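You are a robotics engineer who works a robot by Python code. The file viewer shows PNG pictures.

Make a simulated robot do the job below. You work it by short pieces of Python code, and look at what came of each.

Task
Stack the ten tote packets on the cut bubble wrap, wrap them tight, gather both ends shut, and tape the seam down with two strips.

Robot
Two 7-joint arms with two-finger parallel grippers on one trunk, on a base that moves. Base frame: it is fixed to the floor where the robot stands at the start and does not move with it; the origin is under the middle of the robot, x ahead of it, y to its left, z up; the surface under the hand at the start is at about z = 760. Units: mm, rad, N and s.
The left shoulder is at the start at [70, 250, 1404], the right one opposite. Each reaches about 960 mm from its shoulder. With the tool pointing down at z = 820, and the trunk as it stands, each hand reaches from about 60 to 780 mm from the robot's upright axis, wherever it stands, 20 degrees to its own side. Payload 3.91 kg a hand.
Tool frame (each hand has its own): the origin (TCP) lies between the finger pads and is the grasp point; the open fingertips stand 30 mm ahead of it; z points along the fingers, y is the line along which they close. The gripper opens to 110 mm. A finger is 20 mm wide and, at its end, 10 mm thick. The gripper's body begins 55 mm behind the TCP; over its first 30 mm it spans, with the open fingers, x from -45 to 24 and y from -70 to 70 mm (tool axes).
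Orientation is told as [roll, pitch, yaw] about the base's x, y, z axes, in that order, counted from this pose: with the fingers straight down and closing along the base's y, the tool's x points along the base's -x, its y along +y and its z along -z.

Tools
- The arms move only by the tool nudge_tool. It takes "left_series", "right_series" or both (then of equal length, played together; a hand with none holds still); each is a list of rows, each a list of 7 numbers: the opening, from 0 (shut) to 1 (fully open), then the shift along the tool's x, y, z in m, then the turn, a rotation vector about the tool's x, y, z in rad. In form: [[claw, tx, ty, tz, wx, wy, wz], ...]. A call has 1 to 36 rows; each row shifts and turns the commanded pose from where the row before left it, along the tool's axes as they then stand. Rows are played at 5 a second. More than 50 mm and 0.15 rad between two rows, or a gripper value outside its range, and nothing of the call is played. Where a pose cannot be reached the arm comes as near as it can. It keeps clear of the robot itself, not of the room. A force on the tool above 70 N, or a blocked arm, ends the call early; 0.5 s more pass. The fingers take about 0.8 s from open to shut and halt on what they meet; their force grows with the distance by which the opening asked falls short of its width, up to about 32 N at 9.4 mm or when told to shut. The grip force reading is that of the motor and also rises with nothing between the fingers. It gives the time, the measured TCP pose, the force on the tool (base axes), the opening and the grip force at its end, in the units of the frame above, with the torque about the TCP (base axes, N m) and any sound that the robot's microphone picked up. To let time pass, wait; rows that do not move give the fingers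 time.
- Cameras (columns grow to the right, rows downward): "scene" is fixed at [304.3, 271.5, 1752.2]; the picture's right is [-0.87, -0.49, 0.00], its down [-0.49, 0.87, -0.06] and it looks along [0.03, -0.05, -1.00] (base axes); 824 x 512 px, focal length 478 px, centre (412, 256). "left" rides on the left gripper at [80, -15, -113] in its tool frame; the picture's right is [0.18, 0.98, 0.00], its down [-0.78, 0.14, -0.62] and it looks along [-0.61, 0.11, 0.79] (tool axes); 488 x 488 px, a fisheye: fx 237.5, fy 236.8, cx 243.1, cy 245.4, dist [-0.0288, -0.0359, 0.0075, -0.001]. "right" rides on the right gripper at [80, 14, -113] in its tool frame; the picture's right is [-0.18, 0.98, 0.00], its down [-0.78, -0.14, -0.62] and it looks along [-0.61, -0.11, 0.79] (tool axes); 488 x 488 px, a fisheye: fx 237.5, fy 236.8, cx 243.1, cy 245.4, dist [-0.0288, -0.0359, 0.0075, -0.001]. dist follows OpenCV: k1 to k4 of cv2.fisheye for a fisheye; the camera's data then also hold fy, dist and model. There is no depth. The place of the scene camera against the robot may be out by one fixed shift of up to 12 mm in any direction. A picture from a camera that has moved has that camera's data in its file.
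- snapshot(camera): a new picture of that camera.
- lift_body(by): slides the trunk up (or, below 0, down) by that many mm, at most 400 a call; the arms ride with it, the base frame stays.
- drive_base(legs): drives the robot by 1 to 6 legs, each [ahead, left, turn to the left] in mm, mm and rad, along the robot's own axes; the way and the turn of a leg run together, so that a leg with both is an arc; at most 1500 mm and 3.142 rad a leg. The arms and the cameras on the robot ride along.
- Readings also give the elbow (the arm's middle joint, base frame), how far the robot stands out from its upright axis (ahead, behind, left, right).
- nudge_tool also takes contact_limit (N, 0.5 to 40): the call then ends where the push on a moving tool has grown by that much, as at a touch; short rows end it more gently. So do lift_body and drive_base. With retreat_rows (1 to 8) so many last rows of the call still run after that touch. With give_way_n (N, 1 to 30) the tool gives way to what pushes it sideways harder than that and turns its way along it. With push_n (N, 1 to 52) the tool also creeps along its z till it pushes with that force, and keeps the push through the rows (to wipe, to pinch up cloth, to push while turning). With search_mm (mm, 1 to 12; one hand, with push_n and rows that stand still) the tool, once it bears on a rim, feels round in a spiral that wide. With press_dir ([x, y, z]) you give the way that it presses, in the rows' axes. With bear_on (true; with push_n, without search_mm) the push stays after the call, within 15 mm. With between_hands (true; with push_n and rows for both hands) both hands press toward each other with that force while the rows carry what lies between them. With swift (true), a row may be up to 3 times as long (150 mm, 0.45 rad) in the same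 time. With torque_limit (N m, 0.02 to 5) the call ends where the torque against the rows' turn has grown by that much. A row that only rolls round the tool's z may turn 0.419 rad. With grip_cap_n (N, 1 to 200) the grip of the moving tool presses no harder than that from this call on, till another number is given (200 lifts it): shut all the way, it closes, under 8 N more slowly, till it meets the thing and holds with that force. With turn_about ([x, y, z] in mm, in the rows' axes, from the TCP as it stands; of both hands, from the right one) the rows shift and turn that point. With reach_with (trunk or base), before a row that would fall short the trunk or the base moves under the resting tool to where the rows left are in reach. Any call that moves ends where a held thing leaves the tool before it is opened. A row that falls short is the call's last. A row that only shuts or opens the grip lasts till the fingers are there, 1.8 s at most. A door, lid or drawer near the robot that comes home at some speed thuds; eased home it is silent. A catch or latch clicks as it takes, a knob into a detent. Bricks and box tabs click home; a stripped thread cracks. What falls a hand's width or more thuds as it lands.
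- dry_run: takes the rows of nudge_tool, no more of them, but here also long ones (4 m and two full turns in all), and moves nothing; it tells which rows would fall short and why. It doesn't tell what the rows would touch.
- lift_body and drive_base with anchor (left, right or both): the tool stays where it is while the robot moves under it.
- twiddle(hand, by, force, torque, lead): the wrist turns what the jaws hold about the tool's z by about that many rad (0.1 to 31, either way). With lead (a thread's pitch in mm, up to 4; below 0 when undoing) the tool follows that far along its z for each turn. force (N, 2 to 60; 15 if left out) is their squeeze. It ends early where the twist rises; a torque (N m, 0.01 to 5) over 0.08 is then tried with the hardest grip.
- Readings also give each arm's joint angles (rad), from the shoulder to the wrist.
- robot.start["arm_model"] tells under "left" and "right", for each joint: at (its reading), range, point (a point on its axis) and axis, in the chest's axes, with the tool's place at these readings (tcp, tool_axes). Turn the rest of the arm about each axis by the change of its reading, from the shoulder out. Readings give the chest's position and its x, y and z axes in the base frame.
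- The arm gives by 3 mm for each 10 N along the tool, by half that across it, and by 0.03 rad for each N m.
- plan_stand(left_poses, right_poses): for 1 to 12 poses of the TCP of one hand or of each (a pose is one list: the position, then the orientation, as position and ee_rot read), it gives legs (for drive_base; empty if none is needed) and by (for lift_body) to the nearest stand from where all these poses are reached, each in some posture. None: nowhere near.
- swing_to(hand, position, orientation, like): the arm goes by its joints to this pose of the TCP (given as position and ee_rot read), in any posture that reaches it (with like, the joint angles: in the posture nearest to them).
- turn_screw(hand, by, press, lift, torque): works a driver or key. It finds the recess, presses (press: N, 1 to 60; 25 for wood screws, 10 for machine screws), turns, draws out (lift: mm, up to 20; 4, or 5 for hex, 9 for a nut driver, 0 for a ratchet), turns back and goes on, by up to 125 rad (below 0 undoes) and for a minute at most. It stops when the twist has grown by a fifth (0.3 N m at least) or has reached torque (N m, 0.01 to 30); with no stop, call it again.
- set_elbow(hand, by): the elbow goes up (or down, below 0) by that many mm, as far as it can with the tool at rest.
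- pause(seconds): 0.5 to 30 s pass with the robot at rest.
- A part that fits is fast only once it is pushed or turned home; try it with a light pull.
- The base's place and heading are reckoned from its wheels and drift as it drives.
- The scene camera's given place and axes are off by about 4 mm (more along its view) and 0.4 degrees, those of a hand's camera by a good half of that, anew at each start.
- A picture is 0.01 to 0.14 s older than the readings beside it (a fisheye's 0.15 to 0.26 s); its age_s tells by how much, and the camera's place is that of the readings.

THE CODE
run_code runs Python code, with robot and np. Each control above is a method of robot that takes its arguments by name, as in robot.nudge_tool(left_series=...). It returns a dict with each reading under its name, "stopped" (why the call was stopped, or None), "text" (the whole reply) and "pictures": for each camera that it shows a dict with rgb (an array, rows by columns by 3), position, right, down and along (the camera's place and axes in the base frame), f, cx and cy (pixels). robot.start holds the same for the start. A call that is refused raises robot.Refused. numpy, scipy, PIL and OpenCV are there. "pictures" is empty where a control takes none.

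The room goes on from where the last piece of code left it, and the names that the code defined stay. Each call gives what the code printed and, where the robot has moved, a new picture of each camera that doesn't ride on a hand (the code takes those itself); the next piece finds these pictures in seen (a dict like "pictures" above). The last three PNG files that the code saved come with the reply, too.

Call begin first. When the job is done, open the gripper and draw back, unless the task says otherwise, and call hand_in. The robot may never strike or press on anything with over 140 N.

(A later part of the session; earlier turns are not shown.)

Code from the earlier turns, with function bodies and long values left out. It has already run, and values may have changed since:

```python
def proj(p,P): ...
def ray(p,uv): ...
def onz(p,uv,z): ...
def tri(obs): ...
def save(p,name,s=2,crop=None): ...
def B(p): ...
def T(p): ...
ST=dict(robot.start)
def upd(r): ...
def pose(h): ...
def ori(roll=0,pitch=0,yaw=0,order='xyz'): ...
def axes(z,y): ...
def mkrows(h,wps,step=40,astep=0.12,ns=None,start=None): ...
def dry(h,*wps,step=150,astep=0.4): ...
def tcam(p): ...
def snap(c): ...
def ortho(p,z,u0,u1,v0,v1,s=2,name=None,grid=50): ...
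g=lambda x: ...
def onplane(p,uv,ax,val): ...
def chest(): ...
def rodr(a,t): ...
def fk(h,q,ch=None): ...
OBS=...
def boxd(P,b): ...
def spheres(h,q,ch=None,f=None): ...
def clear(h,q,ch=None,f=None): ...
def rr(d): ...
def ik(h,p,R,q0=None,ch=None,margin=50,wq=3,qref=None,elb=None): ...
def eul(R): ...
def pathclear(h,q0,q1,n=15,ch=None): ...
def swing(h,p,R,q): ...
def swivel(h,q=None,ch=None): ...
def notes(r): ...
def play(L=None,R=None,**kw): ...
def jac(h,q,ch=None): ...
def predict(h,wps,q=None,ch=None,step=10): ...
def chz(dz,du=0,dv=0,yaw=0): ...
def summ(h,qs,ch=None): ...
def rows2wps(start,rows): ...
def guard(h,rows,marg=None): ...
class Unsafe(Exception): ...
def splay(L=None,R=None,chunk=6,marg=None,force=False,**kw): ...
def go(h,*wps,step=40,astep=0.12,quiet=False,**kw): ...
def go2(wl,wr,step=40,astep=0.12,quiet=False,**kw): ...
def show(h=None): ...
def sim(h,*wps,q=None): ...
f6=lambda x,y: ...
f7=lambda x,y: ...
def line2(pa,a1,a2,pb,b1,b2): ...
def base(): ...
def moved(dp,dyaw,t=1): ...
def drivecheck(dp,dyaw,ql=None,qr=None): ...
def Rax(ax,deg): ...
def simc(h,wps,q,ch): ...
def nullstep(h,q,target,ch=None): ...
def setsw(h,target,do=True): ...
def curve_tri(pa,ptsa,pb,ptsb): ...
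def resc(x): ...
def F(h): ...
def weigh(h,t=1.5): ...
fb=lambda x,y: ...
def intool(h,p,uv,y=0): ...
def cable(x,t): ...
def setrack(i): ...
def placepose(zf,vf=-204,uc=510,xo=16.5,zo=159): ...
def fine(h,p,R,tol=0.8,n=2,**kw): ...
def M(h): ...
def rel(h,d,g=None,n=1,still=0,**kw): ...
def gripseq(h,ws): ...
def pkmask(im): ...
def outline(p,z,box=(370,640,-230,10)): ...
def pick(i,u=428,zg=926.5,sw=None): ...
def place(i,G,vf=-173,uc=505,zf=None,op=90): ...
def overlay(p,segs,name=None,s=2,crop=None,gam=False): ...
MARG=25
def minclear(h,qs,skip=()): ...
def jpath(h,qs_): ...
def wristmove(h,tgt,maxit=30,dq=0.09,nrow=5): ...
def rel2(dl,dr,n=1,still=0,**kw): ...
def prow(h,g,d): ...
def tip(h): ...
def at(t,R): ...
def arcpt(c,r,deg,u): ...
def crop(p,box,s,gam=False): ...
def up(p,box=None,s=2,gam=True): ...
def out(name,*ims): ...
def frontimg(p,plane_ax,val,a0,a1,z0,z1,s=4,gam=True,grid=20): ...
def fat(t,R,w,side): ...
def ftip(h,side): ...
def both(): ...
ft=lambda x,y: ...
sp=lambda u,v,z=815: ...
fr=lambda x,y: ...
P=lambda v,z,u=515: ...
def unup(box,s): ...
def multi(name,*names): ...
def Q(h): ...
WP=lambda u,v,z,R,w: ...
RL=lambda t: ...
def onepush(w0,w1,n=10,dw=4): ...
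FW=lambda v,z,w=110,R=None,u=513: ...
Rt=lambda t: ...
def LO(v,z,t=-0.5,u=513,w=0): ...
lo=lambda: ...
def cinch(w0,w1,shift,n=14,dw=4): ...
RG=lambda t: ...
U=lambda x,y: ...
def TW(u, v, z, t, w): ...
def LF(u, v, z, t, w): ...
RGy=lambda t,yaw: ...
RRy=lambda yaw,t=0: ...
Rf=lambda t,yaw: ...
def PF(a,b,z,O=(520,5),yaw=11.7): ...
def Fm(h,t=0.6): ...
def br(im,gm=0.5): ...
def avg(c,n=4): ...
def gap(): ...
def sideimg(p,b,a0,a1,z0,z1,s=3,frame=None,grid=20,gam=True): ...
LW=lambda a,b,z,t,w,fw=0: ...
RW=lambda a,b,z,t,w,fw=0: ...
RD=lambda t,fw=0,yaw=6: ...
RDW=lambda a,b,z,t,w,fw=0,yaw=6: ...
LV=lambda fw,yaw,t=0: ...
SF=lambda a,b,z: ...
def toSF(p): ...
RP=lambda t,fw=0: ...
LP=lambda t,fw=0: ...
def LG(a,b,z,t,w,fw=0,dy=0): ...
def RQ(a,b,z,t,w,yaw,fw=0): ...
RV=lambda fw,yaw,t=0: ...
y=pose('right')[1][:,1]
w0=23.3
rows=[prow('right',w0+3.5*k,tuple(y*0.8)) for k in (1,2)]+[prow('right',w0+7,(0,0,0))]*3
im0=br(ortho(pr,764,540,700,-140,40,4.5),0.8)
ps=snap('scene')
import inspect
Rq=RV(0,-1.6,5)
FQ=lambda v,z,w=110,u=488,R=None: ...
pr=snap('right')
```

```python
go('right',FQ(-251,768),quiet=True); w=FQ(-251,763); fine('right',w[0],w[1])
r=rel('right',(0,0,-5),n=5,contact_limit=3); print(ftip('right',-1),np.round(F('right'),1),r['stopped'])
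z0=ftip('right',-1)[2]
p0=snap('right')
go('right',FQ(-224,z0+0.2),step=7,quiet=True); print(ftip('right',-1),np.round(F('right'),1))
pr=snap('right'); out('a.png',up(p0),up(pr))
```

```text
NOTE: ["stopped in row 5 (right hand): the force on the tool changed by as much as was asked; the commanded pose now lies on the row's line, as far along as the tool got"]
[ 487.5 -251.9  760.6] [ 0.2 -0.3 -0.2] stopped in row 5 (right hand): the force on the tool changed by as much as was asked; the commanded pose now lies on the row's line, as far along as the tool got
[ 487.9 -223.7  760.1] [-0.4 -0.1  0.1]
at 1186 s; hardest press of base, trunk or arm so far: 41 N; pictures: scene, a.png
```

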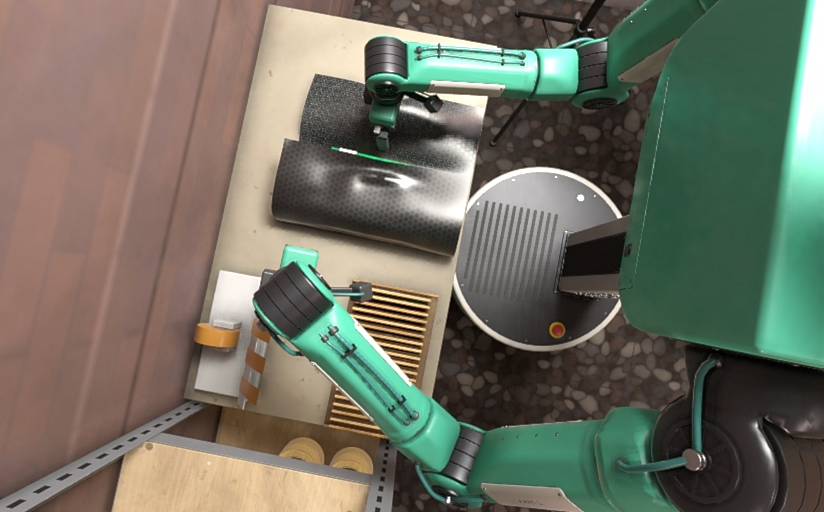

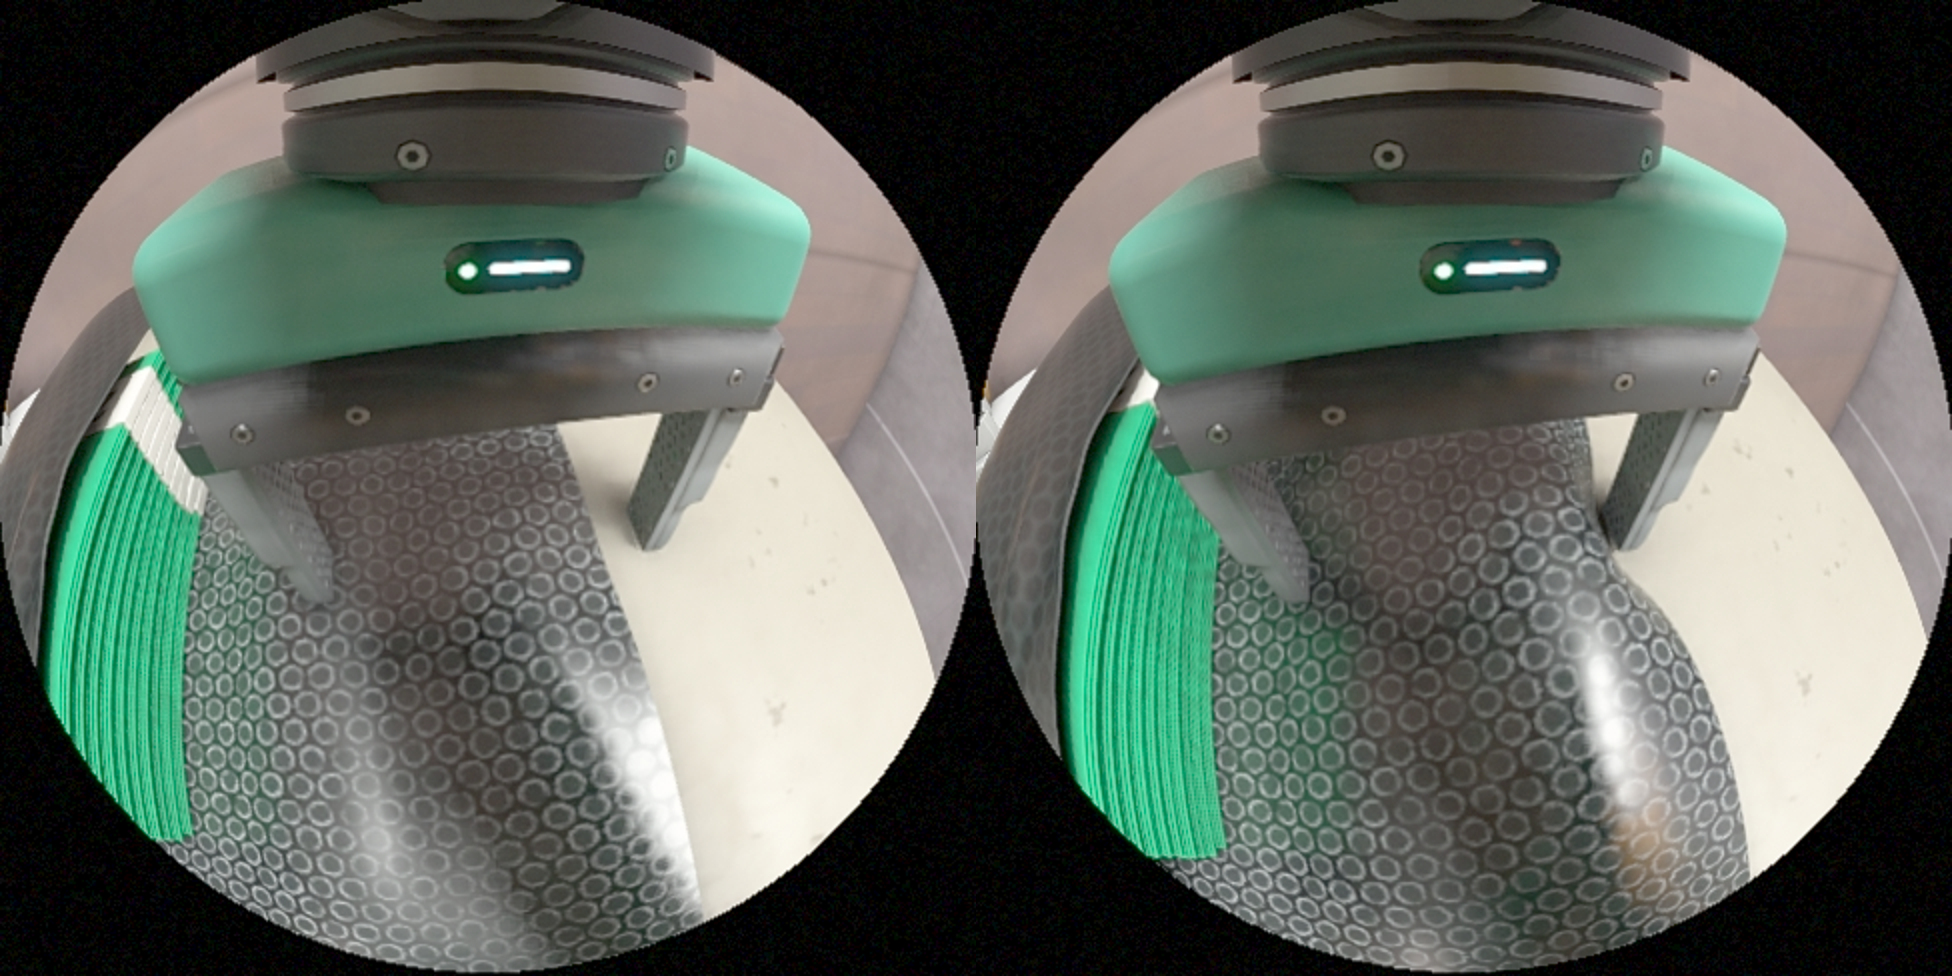

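```python
go('right',FQ(-221,774.5),step=7,quiet=True)
p0=snap('right')
out('a.png',up(p0))
print(ftip('right',-1))
```

```text
[ 488.6 -221.   776.3]
at 1187 s; hardest press of base, trunk or arm so far: 41 N; pictures: scene, a.png
```

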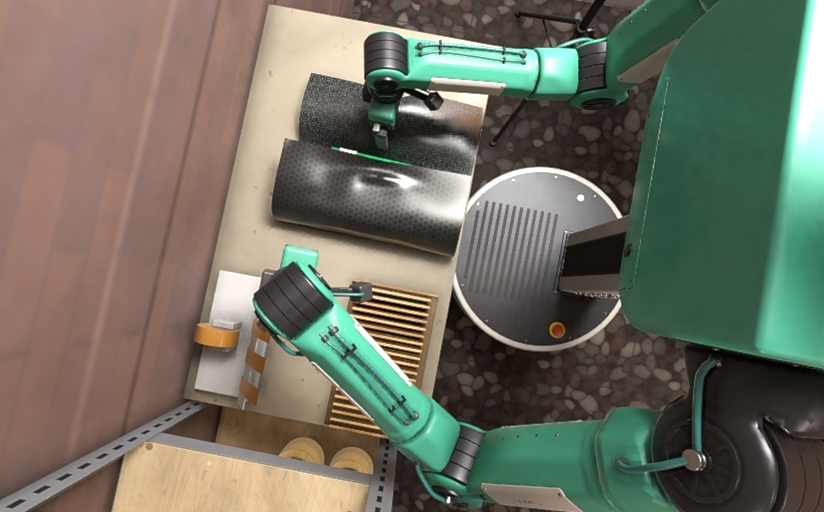

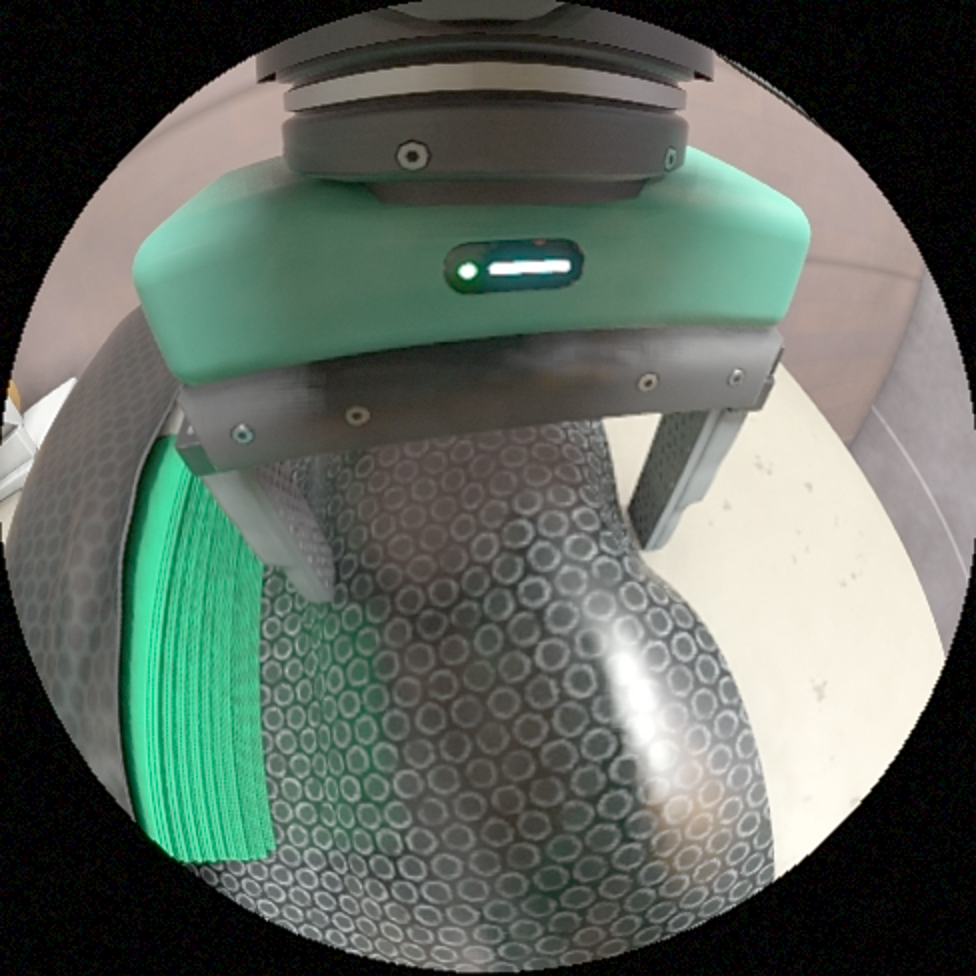

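```python
go('right',FQ(-216,795),FQ(-206,812,100),step=8,quiet=True)
p0=snap('right')
go('right',FQ(-198,824,96),FQ(-189,835,92),step=8,quiet=True)
pr=snap('right'); out('a.png',up(p0),up(pr))
print(ftip('right',-1))
```

```text
[ 487.5 -189.4  834.4]
at 1191 s; hardest press of base, trunk or arm so far: 41 N; pictures: scene, a.png
```

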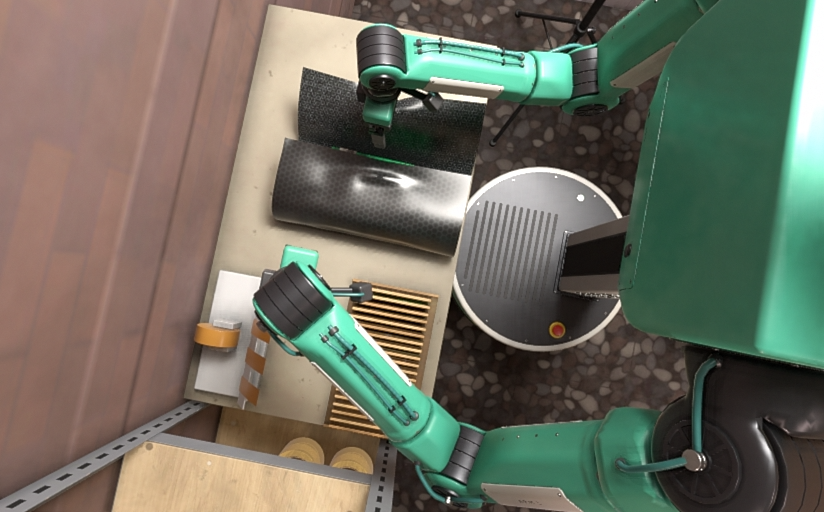

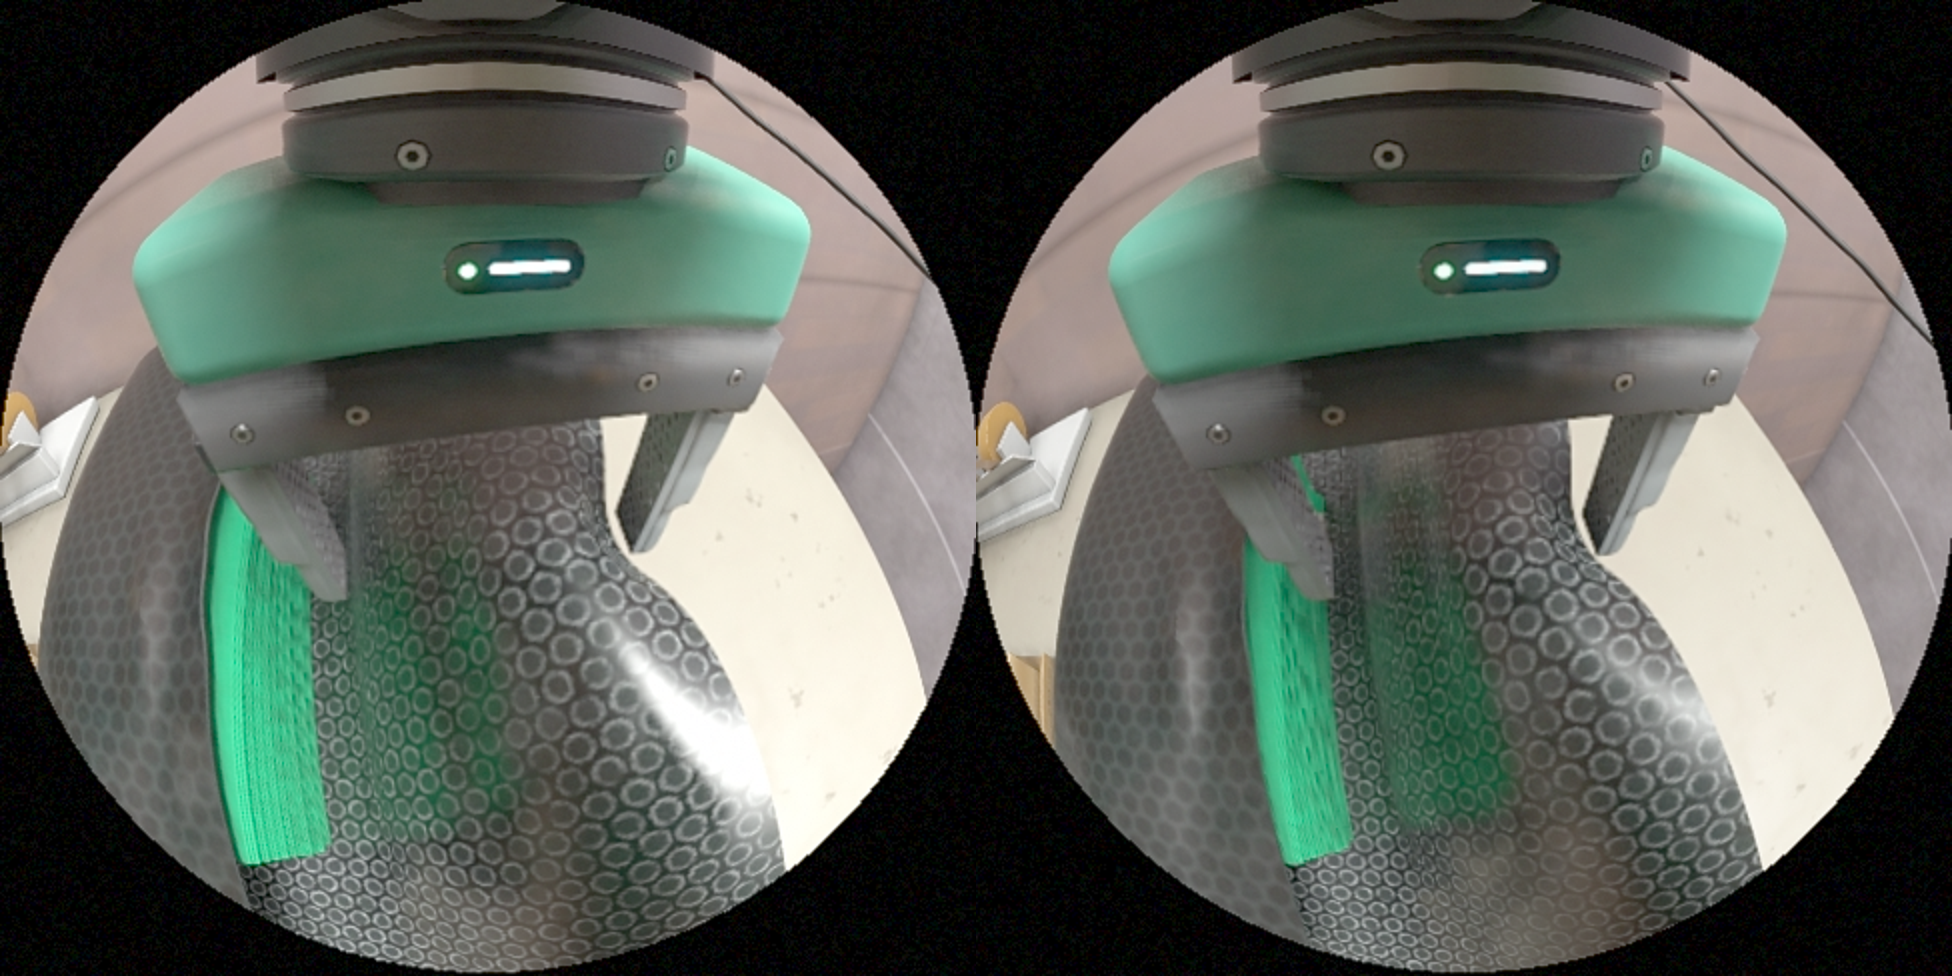

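```python
go('right',FQ(-183,852,92),step=6,quiet=True)
p0=snap('right')
go('right',FQ(-174,866,92),step=6,quiet=True)
pr=snap('right'); out('a.png',up(p0),up(pr))
print(ftip('right',-1))
```

```text
Traceback (most recent call last):
  File "code266", line 3, in <module>
    go('right',FQ(-174,866,92),step=6,quiet=True)
    ~~^^^^^^^^^^^^^^^^^^^^^^^^^^^^^^^^^^^^^^^^^^^
  File "code17", line 39, in go
    r=splay(L=rows,**kw) if h=='left' else splay(R=rows,**kw)
                                           ~~~~~^^^^^^^^^^^^^
  File "code17", line 32, in splay
    if bad: raise Unsafe(f'{h} at row {i}/{n}: {bad}')
            ^^^^^^^^^^^^^^^^^^^^^^^^^^^^^^^^^^^^^^^^^^
Unsafe: right at row 0/3: {'lim': [1.31, 0.37, 2.32, 0.68, 2.75, 0.02, 2.68]}
at 1193 s; hardest press of base, trunk or arm so far: 41 N; pictures: scene
```

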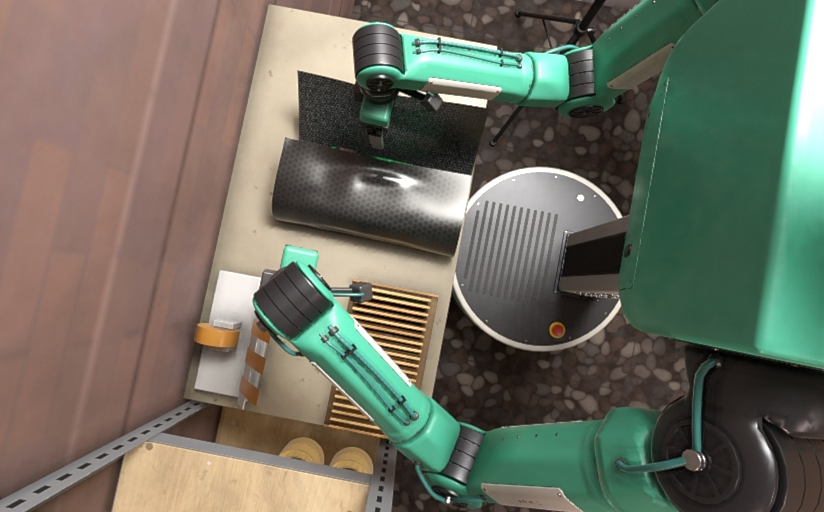

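```python
import time, inspect
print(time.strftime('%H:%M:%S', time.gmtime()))
show('right'); show('left')
pr=snap('right'); ps=snap('scene'); pl=snap('left')
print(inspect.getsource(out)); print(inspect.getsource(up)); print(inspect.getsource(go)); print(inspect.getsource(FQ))
out('a', up(pr))
out('b', ps['rgb'])
out('c', up(pl))
```

```text
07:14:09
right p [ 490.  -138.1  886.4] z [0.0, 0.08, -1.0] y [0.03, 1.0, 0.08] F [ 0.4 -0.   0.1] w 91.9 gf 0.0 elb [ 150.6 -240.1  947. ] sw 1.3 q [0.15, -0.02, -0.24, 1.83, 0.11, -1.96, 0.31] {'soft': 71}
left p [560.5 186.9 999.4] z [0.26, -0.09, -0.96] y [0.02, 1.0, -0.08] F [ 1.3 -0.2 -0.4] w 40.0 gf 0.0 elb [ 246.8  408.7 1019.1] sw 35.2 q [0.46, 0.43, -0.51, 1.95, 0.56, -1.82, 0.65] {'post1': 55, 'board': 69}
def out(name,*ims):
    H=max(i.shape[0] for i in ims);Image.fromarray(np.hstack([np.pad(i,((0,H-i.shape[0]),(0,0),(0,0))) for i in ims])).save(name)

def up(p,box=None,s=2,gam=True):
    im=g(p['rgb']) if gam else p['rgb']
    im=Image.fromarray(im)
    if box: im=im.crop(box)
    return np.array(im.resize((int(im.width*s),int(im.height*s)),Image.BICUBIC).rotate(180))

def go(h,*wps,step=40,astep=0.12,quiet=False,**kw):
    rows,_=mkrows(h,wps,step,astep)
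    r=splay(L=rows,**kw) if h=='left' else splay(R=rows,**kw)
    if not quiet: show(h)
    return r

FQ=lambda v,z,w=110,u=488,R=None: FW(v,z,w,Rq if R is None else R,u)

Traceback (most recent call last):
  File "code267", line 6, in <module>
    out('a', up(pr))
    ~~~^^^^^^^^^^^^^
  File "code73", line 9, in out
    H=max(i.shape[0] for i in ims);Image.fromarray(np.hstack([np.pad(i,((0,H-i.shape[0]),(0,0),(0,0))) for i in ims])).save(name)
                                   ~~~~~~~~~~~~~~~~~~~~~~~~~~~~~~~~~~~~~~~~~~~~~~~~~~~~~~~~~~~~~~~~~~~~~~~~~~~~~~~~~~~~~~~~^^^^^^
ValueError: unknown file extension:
at 1193 s; hardest press of base, trunk or arm so far: 41 N; pictures: none, as the robot has not moved
```

```python
out('a.png', up(pr))
out('b.png', ps['rgb'])
out('c.png', up(pl))
```

```text
at 1193 s; hardest press of base, trunk or arm so far: 41 N; pictures: a.png, b.png, c.png
```

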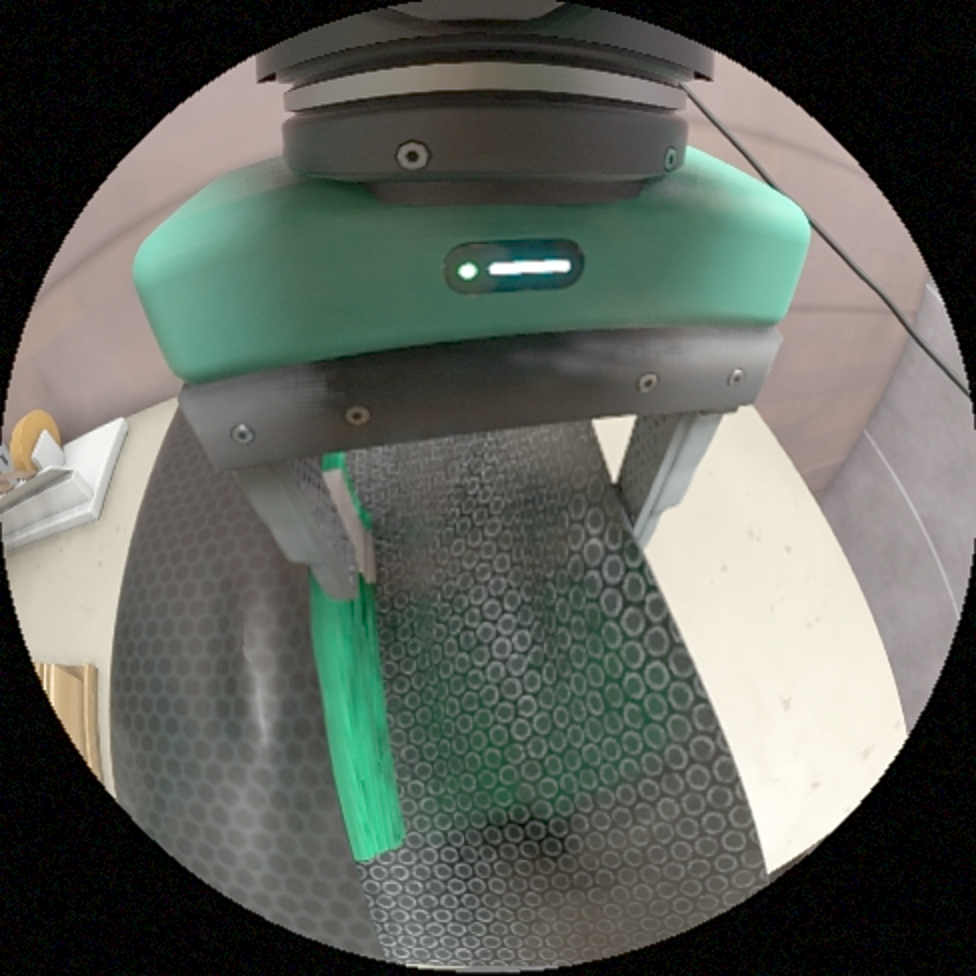

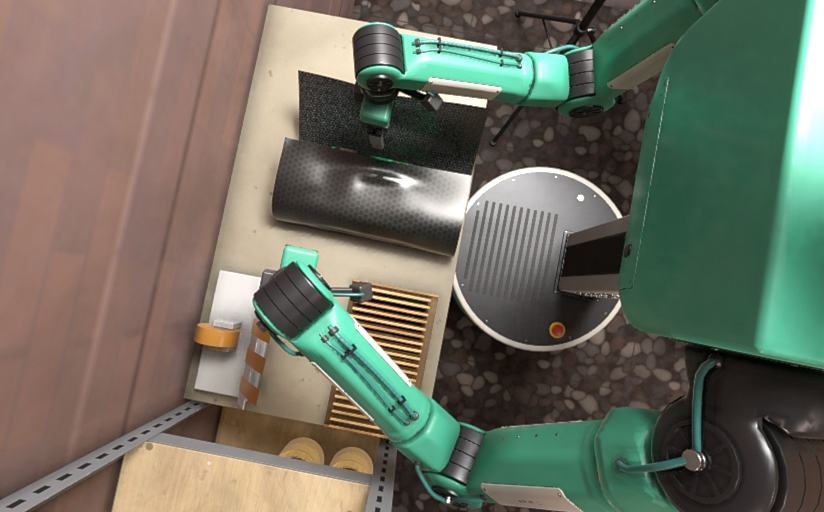

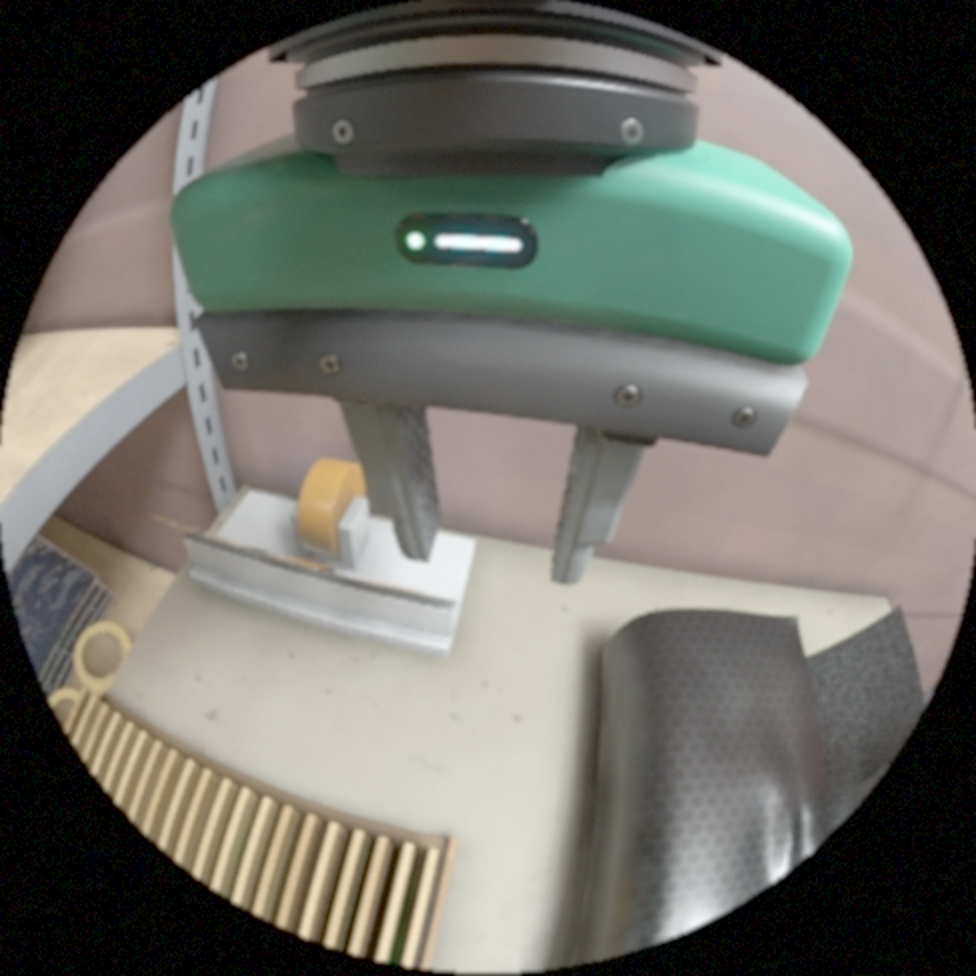

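```python
out('a.png', frontimg(pl,0,668,-240,100,750,900,3))
out('b.png', ortho(ps,800,280,700,-260,140,2))
print(tip('right'), ftip('right',-1), ftip('right',1))
```

```text
[ 490.1 -135.6  856.5] [ 488.7 -181.4  852.7] [491.4 -89.8 860.4]
at 1193 s; hardest press of base, trunk or arm so far: 41 N; pictures: a.png, b.png
```

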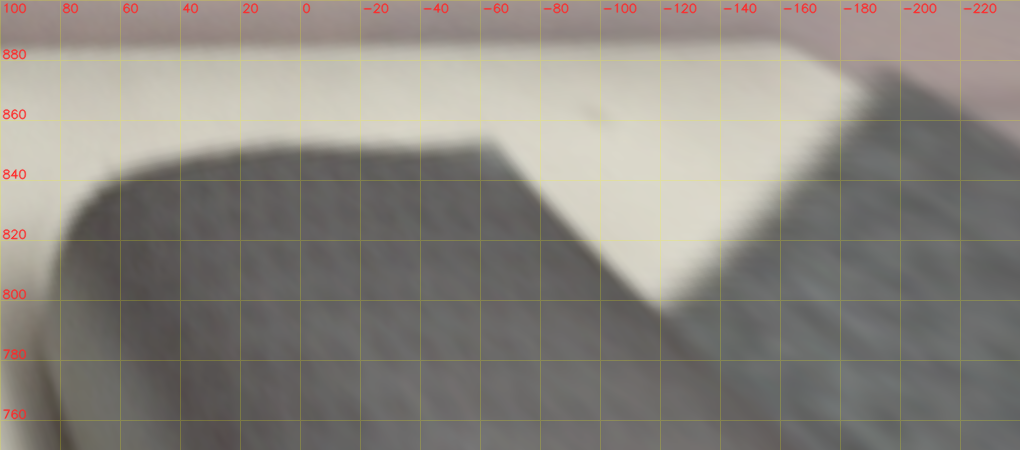

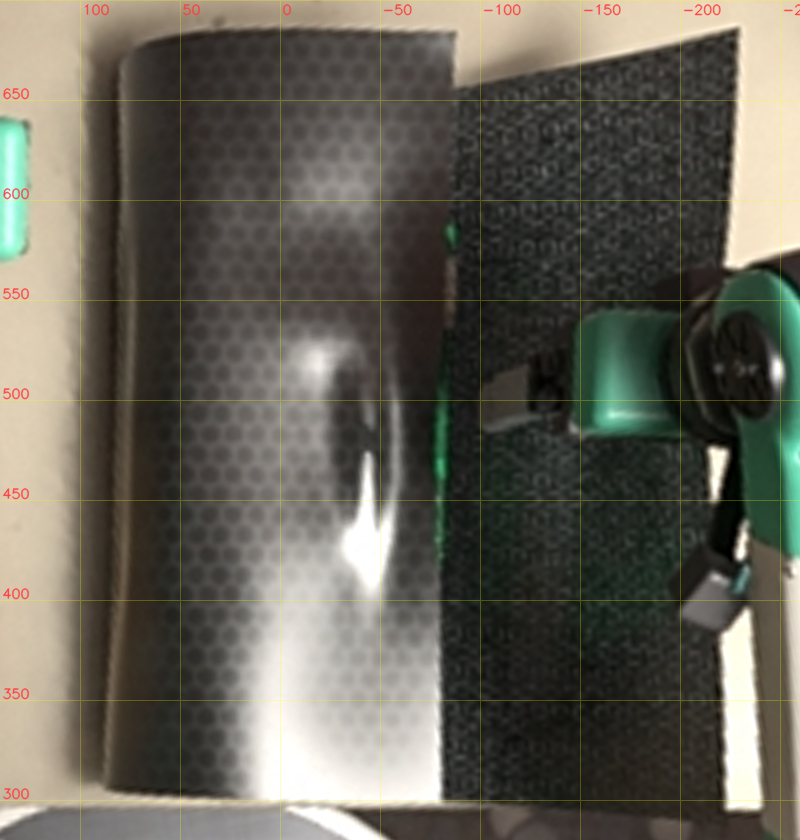

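```python
Rq=RV(12,-1.6,5)
go('right',FQ(-176,862,92),FQ(-165,872,88),step=8)
pr=snap('right');pl=snap('left')
out('a.png',up(pr))
out('b.png', frontimg(pl,0,668,-240,100,750,950,3))
```

```text
right p [ 481.7 -124.7  906.6] z [0.21, 0.08, -0.97] y [0.01, 1.0, 0.09] F [ 0.1 -0.3 -0.2] w 88.0 gf 0.1 elb [ 115.6 -240.7  943.5] sw 1.1 q [0.07, -0.0, -0.3, 1.98, 0.03, -1.81, 0.33] {'soft': 71}
at 1195 s; hardest press of base, trunk or arm so far: 41 N; pictures: scene, a.png, b.png
```

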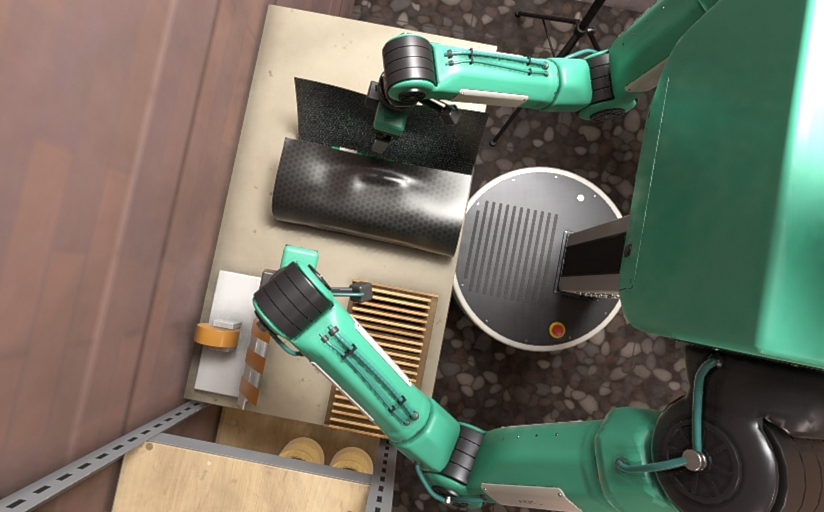

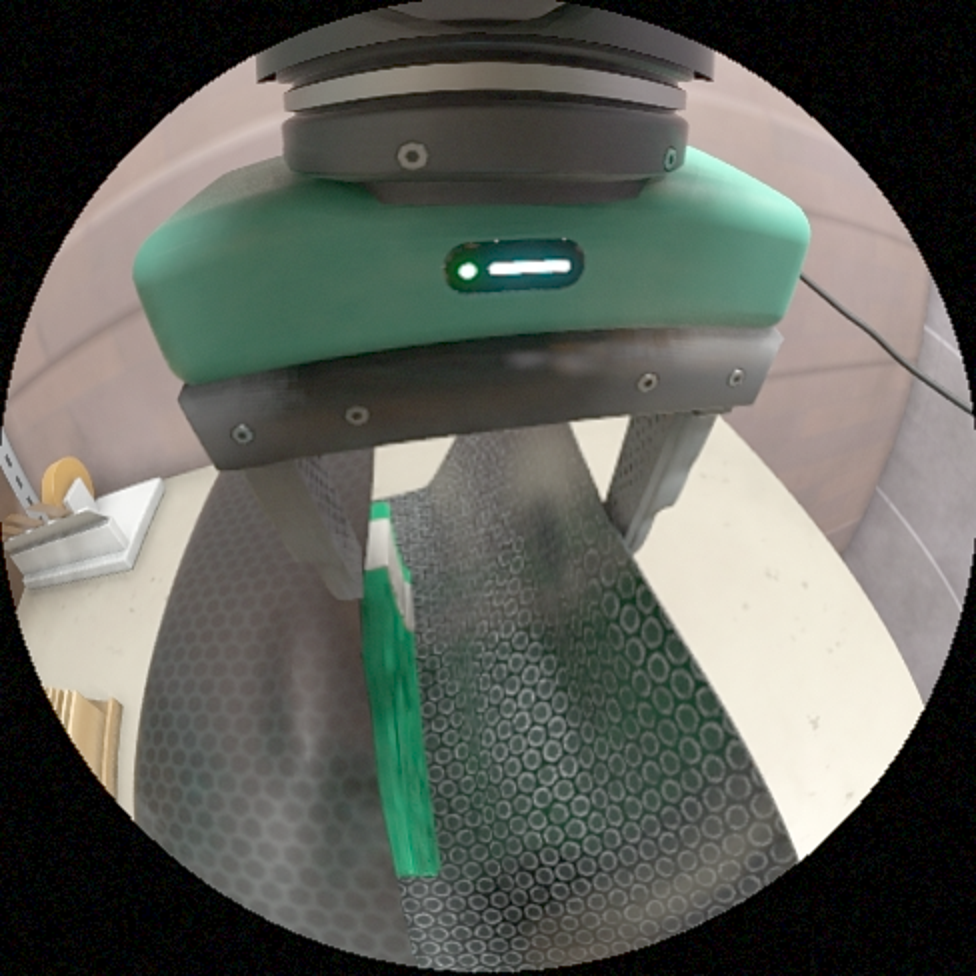

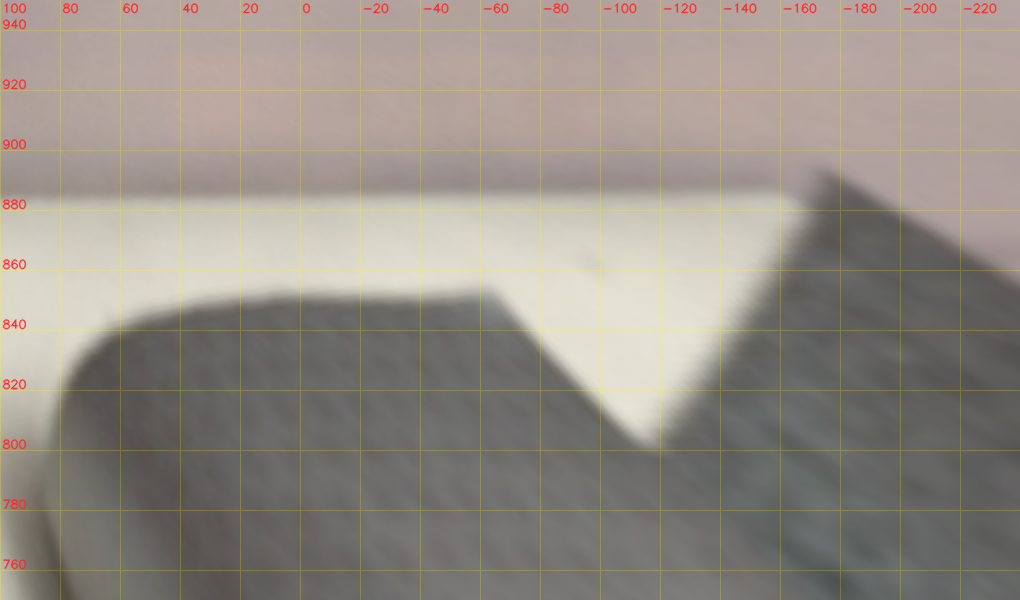

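```python
go('right',FQ(-154,879,84),FQ(-144,881,80,u=492),FQ(-134,881,76,u=484),FQ(-124,880,72,u=492),FQ(-116,878,70,u=488),step=8)
pr=snap('right');pl=snap('left')
out('a.png',up(pr))
out('b.png', frontimg(pl,0,668,-240,100,750,950,3))
```

```text
right p [482.7 -82.9 907.6] z [0.21, 0.07, -0.98] y [0.01, 1.0, 0.08] F [-0.3 -0.1  0.2] w 69.8 gf 0.0 elb [ 123.  -218.9  944. ] sw -1.8 q [0.09, -0.06, -0.37, 1.94, -0.03, -1.82, 0.38] {'soft': 72}
at 1198 s; hardest press of base, trunk or arm so far: 41 N; pictures: scene, a.png, b.png
```

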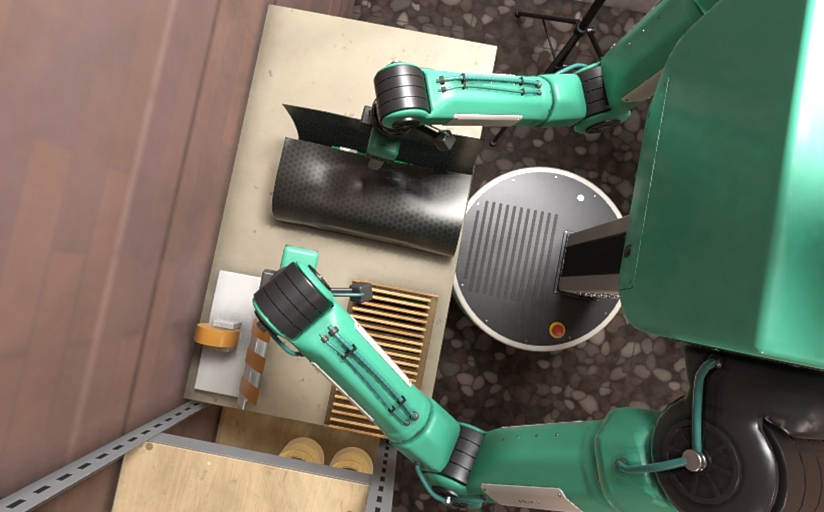

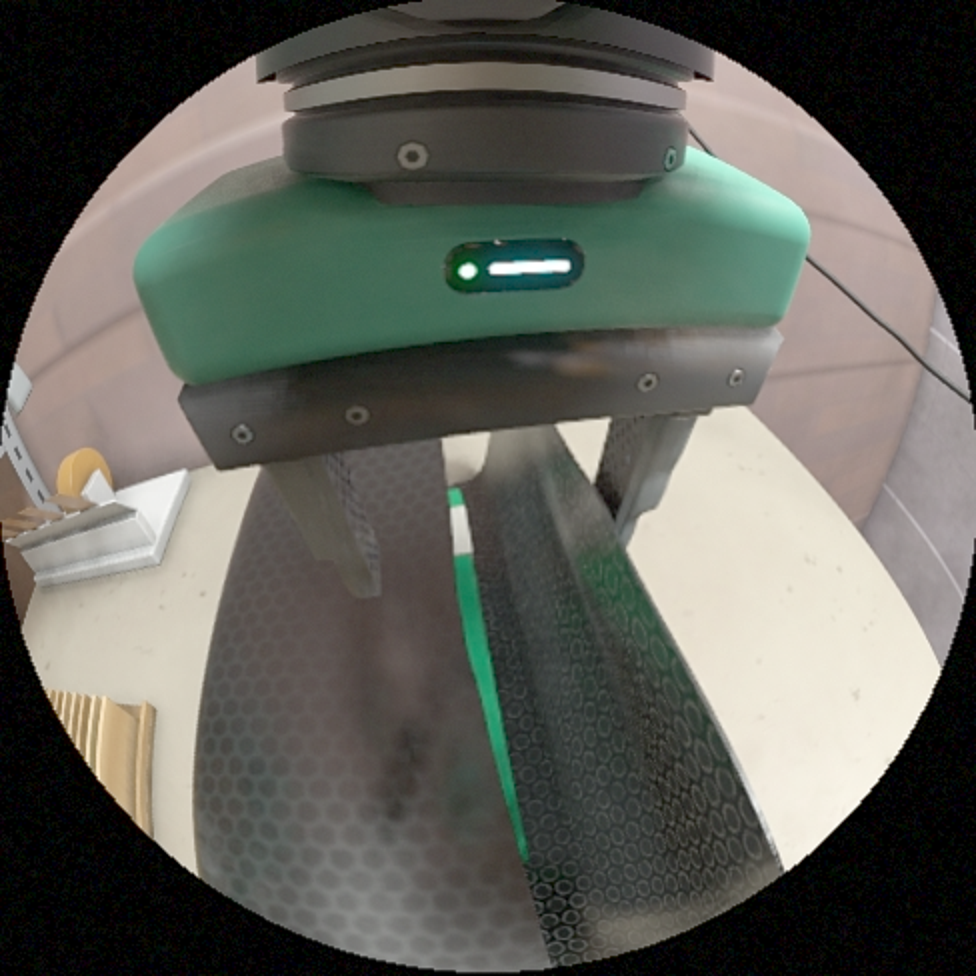

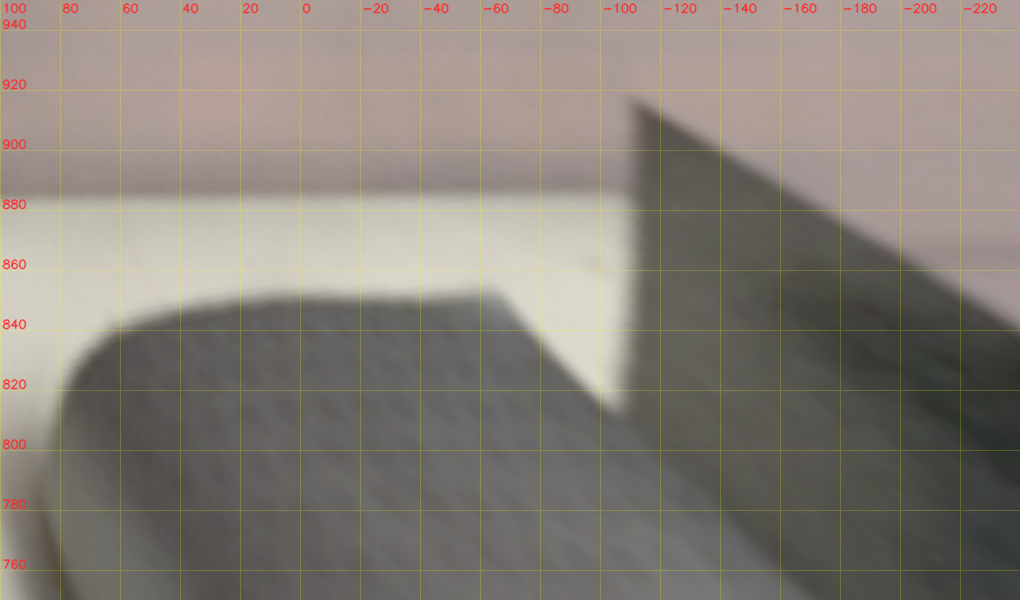

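```python
go('right',FQ(-106,878,68,u=484),FQ(-96,876,66,u=492),FQ(-88,870,66,u=484),FQ(-82,860,66,u=490),step=8)
pr=snap('right');pl=snap('left')
out('a.png',up(pr))
out('b.png', frontimg(pl,0,668,-240,100,750,950,3))
```

```text
right p [485.5 -50.5 893.6] z [0.2, 0.08, -0.98] y [0.0, 1.0, 0.09] F [ 0.1  0.6 -0.6] w 65.6 gf 0.0 elb [ 125.4 -202.3  947.1] sw -3.7 q [0.09, -0.1, -0.41, 1.87, -0.06, -1.77, 0.41] {'soft': 72}
at 1202 s; hardest press of base, trunk or arm so far: 41 N; pictures: scene, a.png, b.png
```

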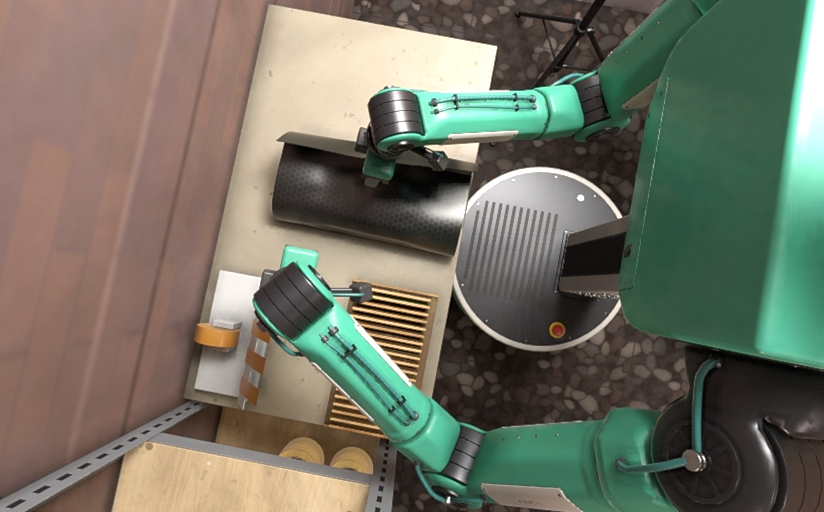

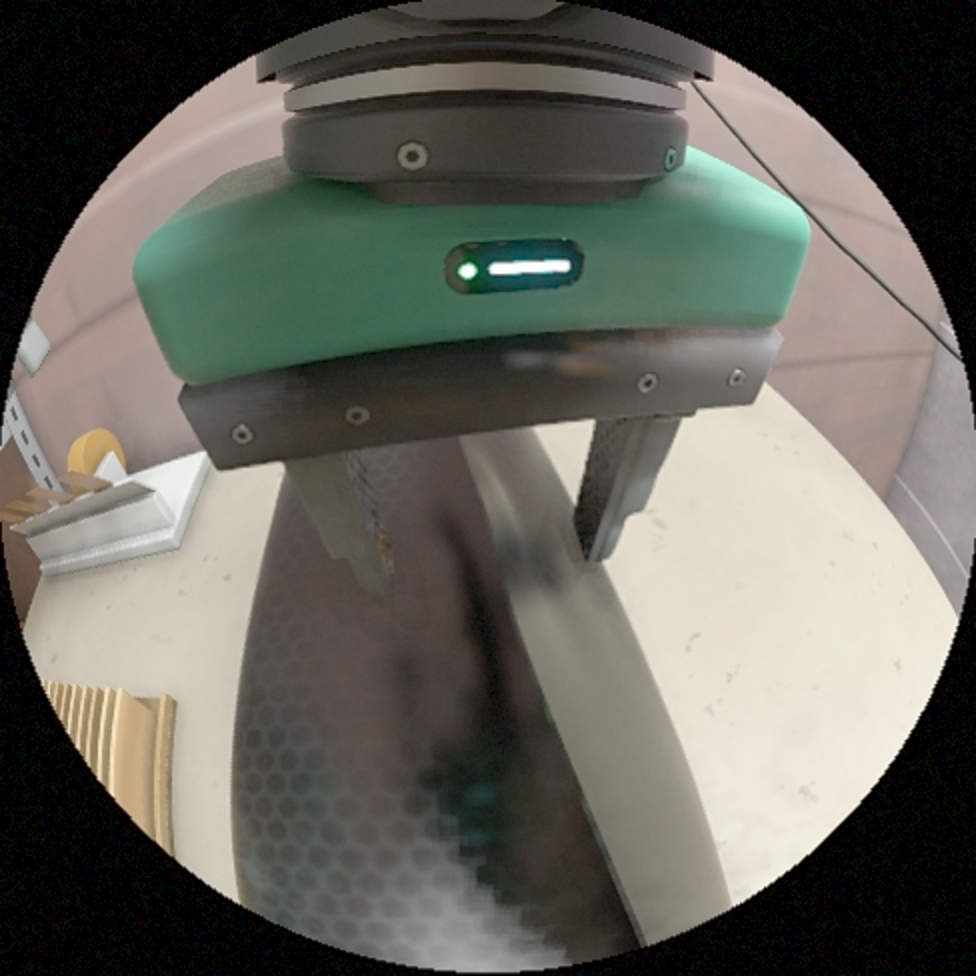

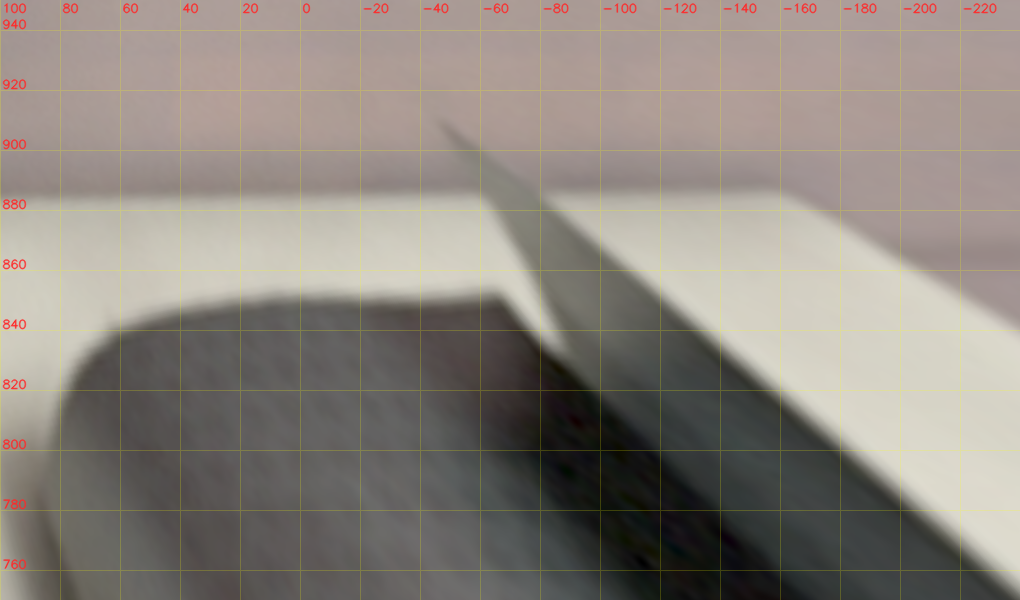

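```python
print(OBS, MARG)
Rq=RV(20,-1.6,10)
sim('right',FQ(-81,858,70,u=450),FQ(-79,856,70,u=410))
sim('left',WP(560,90,970,RG(20),70),WP(550,-10,950,RG(32),70),WP(545,-60,888,RG(32),70))
```

```text
{'post1': ([346, 485, 0], [387, 530, 2000]), 'post2': ([762, 478, 0], [810, 525, 2000]), 'board': ([346, 485, 915], [810, 1300, 957]), 'board2': ([350, 478, 1290], [810, 1300, 1340]), 'wall': ([812, -1500, 0], [900, 1500, 2500]), 'table': ([290, -378, 700], [792, 474, 760]), 'rack': ([315, 170, 700], [500, 470, 822]), 'soft': ([-700, -1200, 780], [50, -400, 1550]), 'pole': ([-20, -900, 0], [130, -620, 1300]), 'soft2': ([-700, -1200, 780], [-80, -330, 1550]), 'divid': ([315, 170, 700], [500, 470, 822]), 'bottle': ([390, 560, 950], [490, 700, 1200]), 'tape': ([603, 222, 750], [780, 450, 893])} 25
right {'soft': 72, 'soft2': 69} lim [0.98, 0.3, 2.07, 0.41, 2.75, 0.24, 2.56] q [-0.17, -0.03, -0.49, 2.1, -0.11, -1.57, 0.44] elb [  18.3 -231.5  942.7] -7.9
left {'post1': 55, 'board': 69, 'rack': 103, 'divid': 103} lim [1.58, 0.43, 2.01, 0.57, 2.05, 0.12, 2.35] q [0.42, 0.03, -0.55, 1.53, 0.73, -1.57, 0.6] elb [248.8 249.9 981.9] 15.6
at 1202 s; hardest press of base, trunk or arm so far: 41 N; pictures: none, as the robot has not moved
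```

```python
go('right',FQ(-81,858,70,u=450),FQ(-79,856,70,u=410),step=15)
go('left',WP(560,90,970,RG(20),70),WP(550,-10,950,RG(32),70))
pr=snap('right');pl=snap('left')
out('a.png',up(pr))
out('b.png',up(pl))
```

```text
right p [396.6 -50.5 887.4] z [0.34, 0.17, -0.92] y [-0.03, 0.99, 0.17] F [ 0.8 -0.3  0.4] w 69.6 gf 0.0 elb [  13.7 -232.2  945.7] sw -8.1 q [-0.19, -0.02, -0.48, 2.12, -0.1, -1.57, 0.44] {'soft': 73, 'soft2': 63}
left p [552.3   4.8 976.7] z [-0.03, -0.53, -0.85] y [0.05, 0.85, -0.53] F [ 0.5 -0.3 -0.1] w 69.9 gf 0.1 elb [ 284.1  323.4 1006.9] sw 28.5 q [0.53, 0.21, -0.63, 1.68, 0.94, -1.61, 0.74] {}
at 1208 s; hardest press of base, trunk or arm so far: 41 N; pictures: scene, a.png, b.png
```

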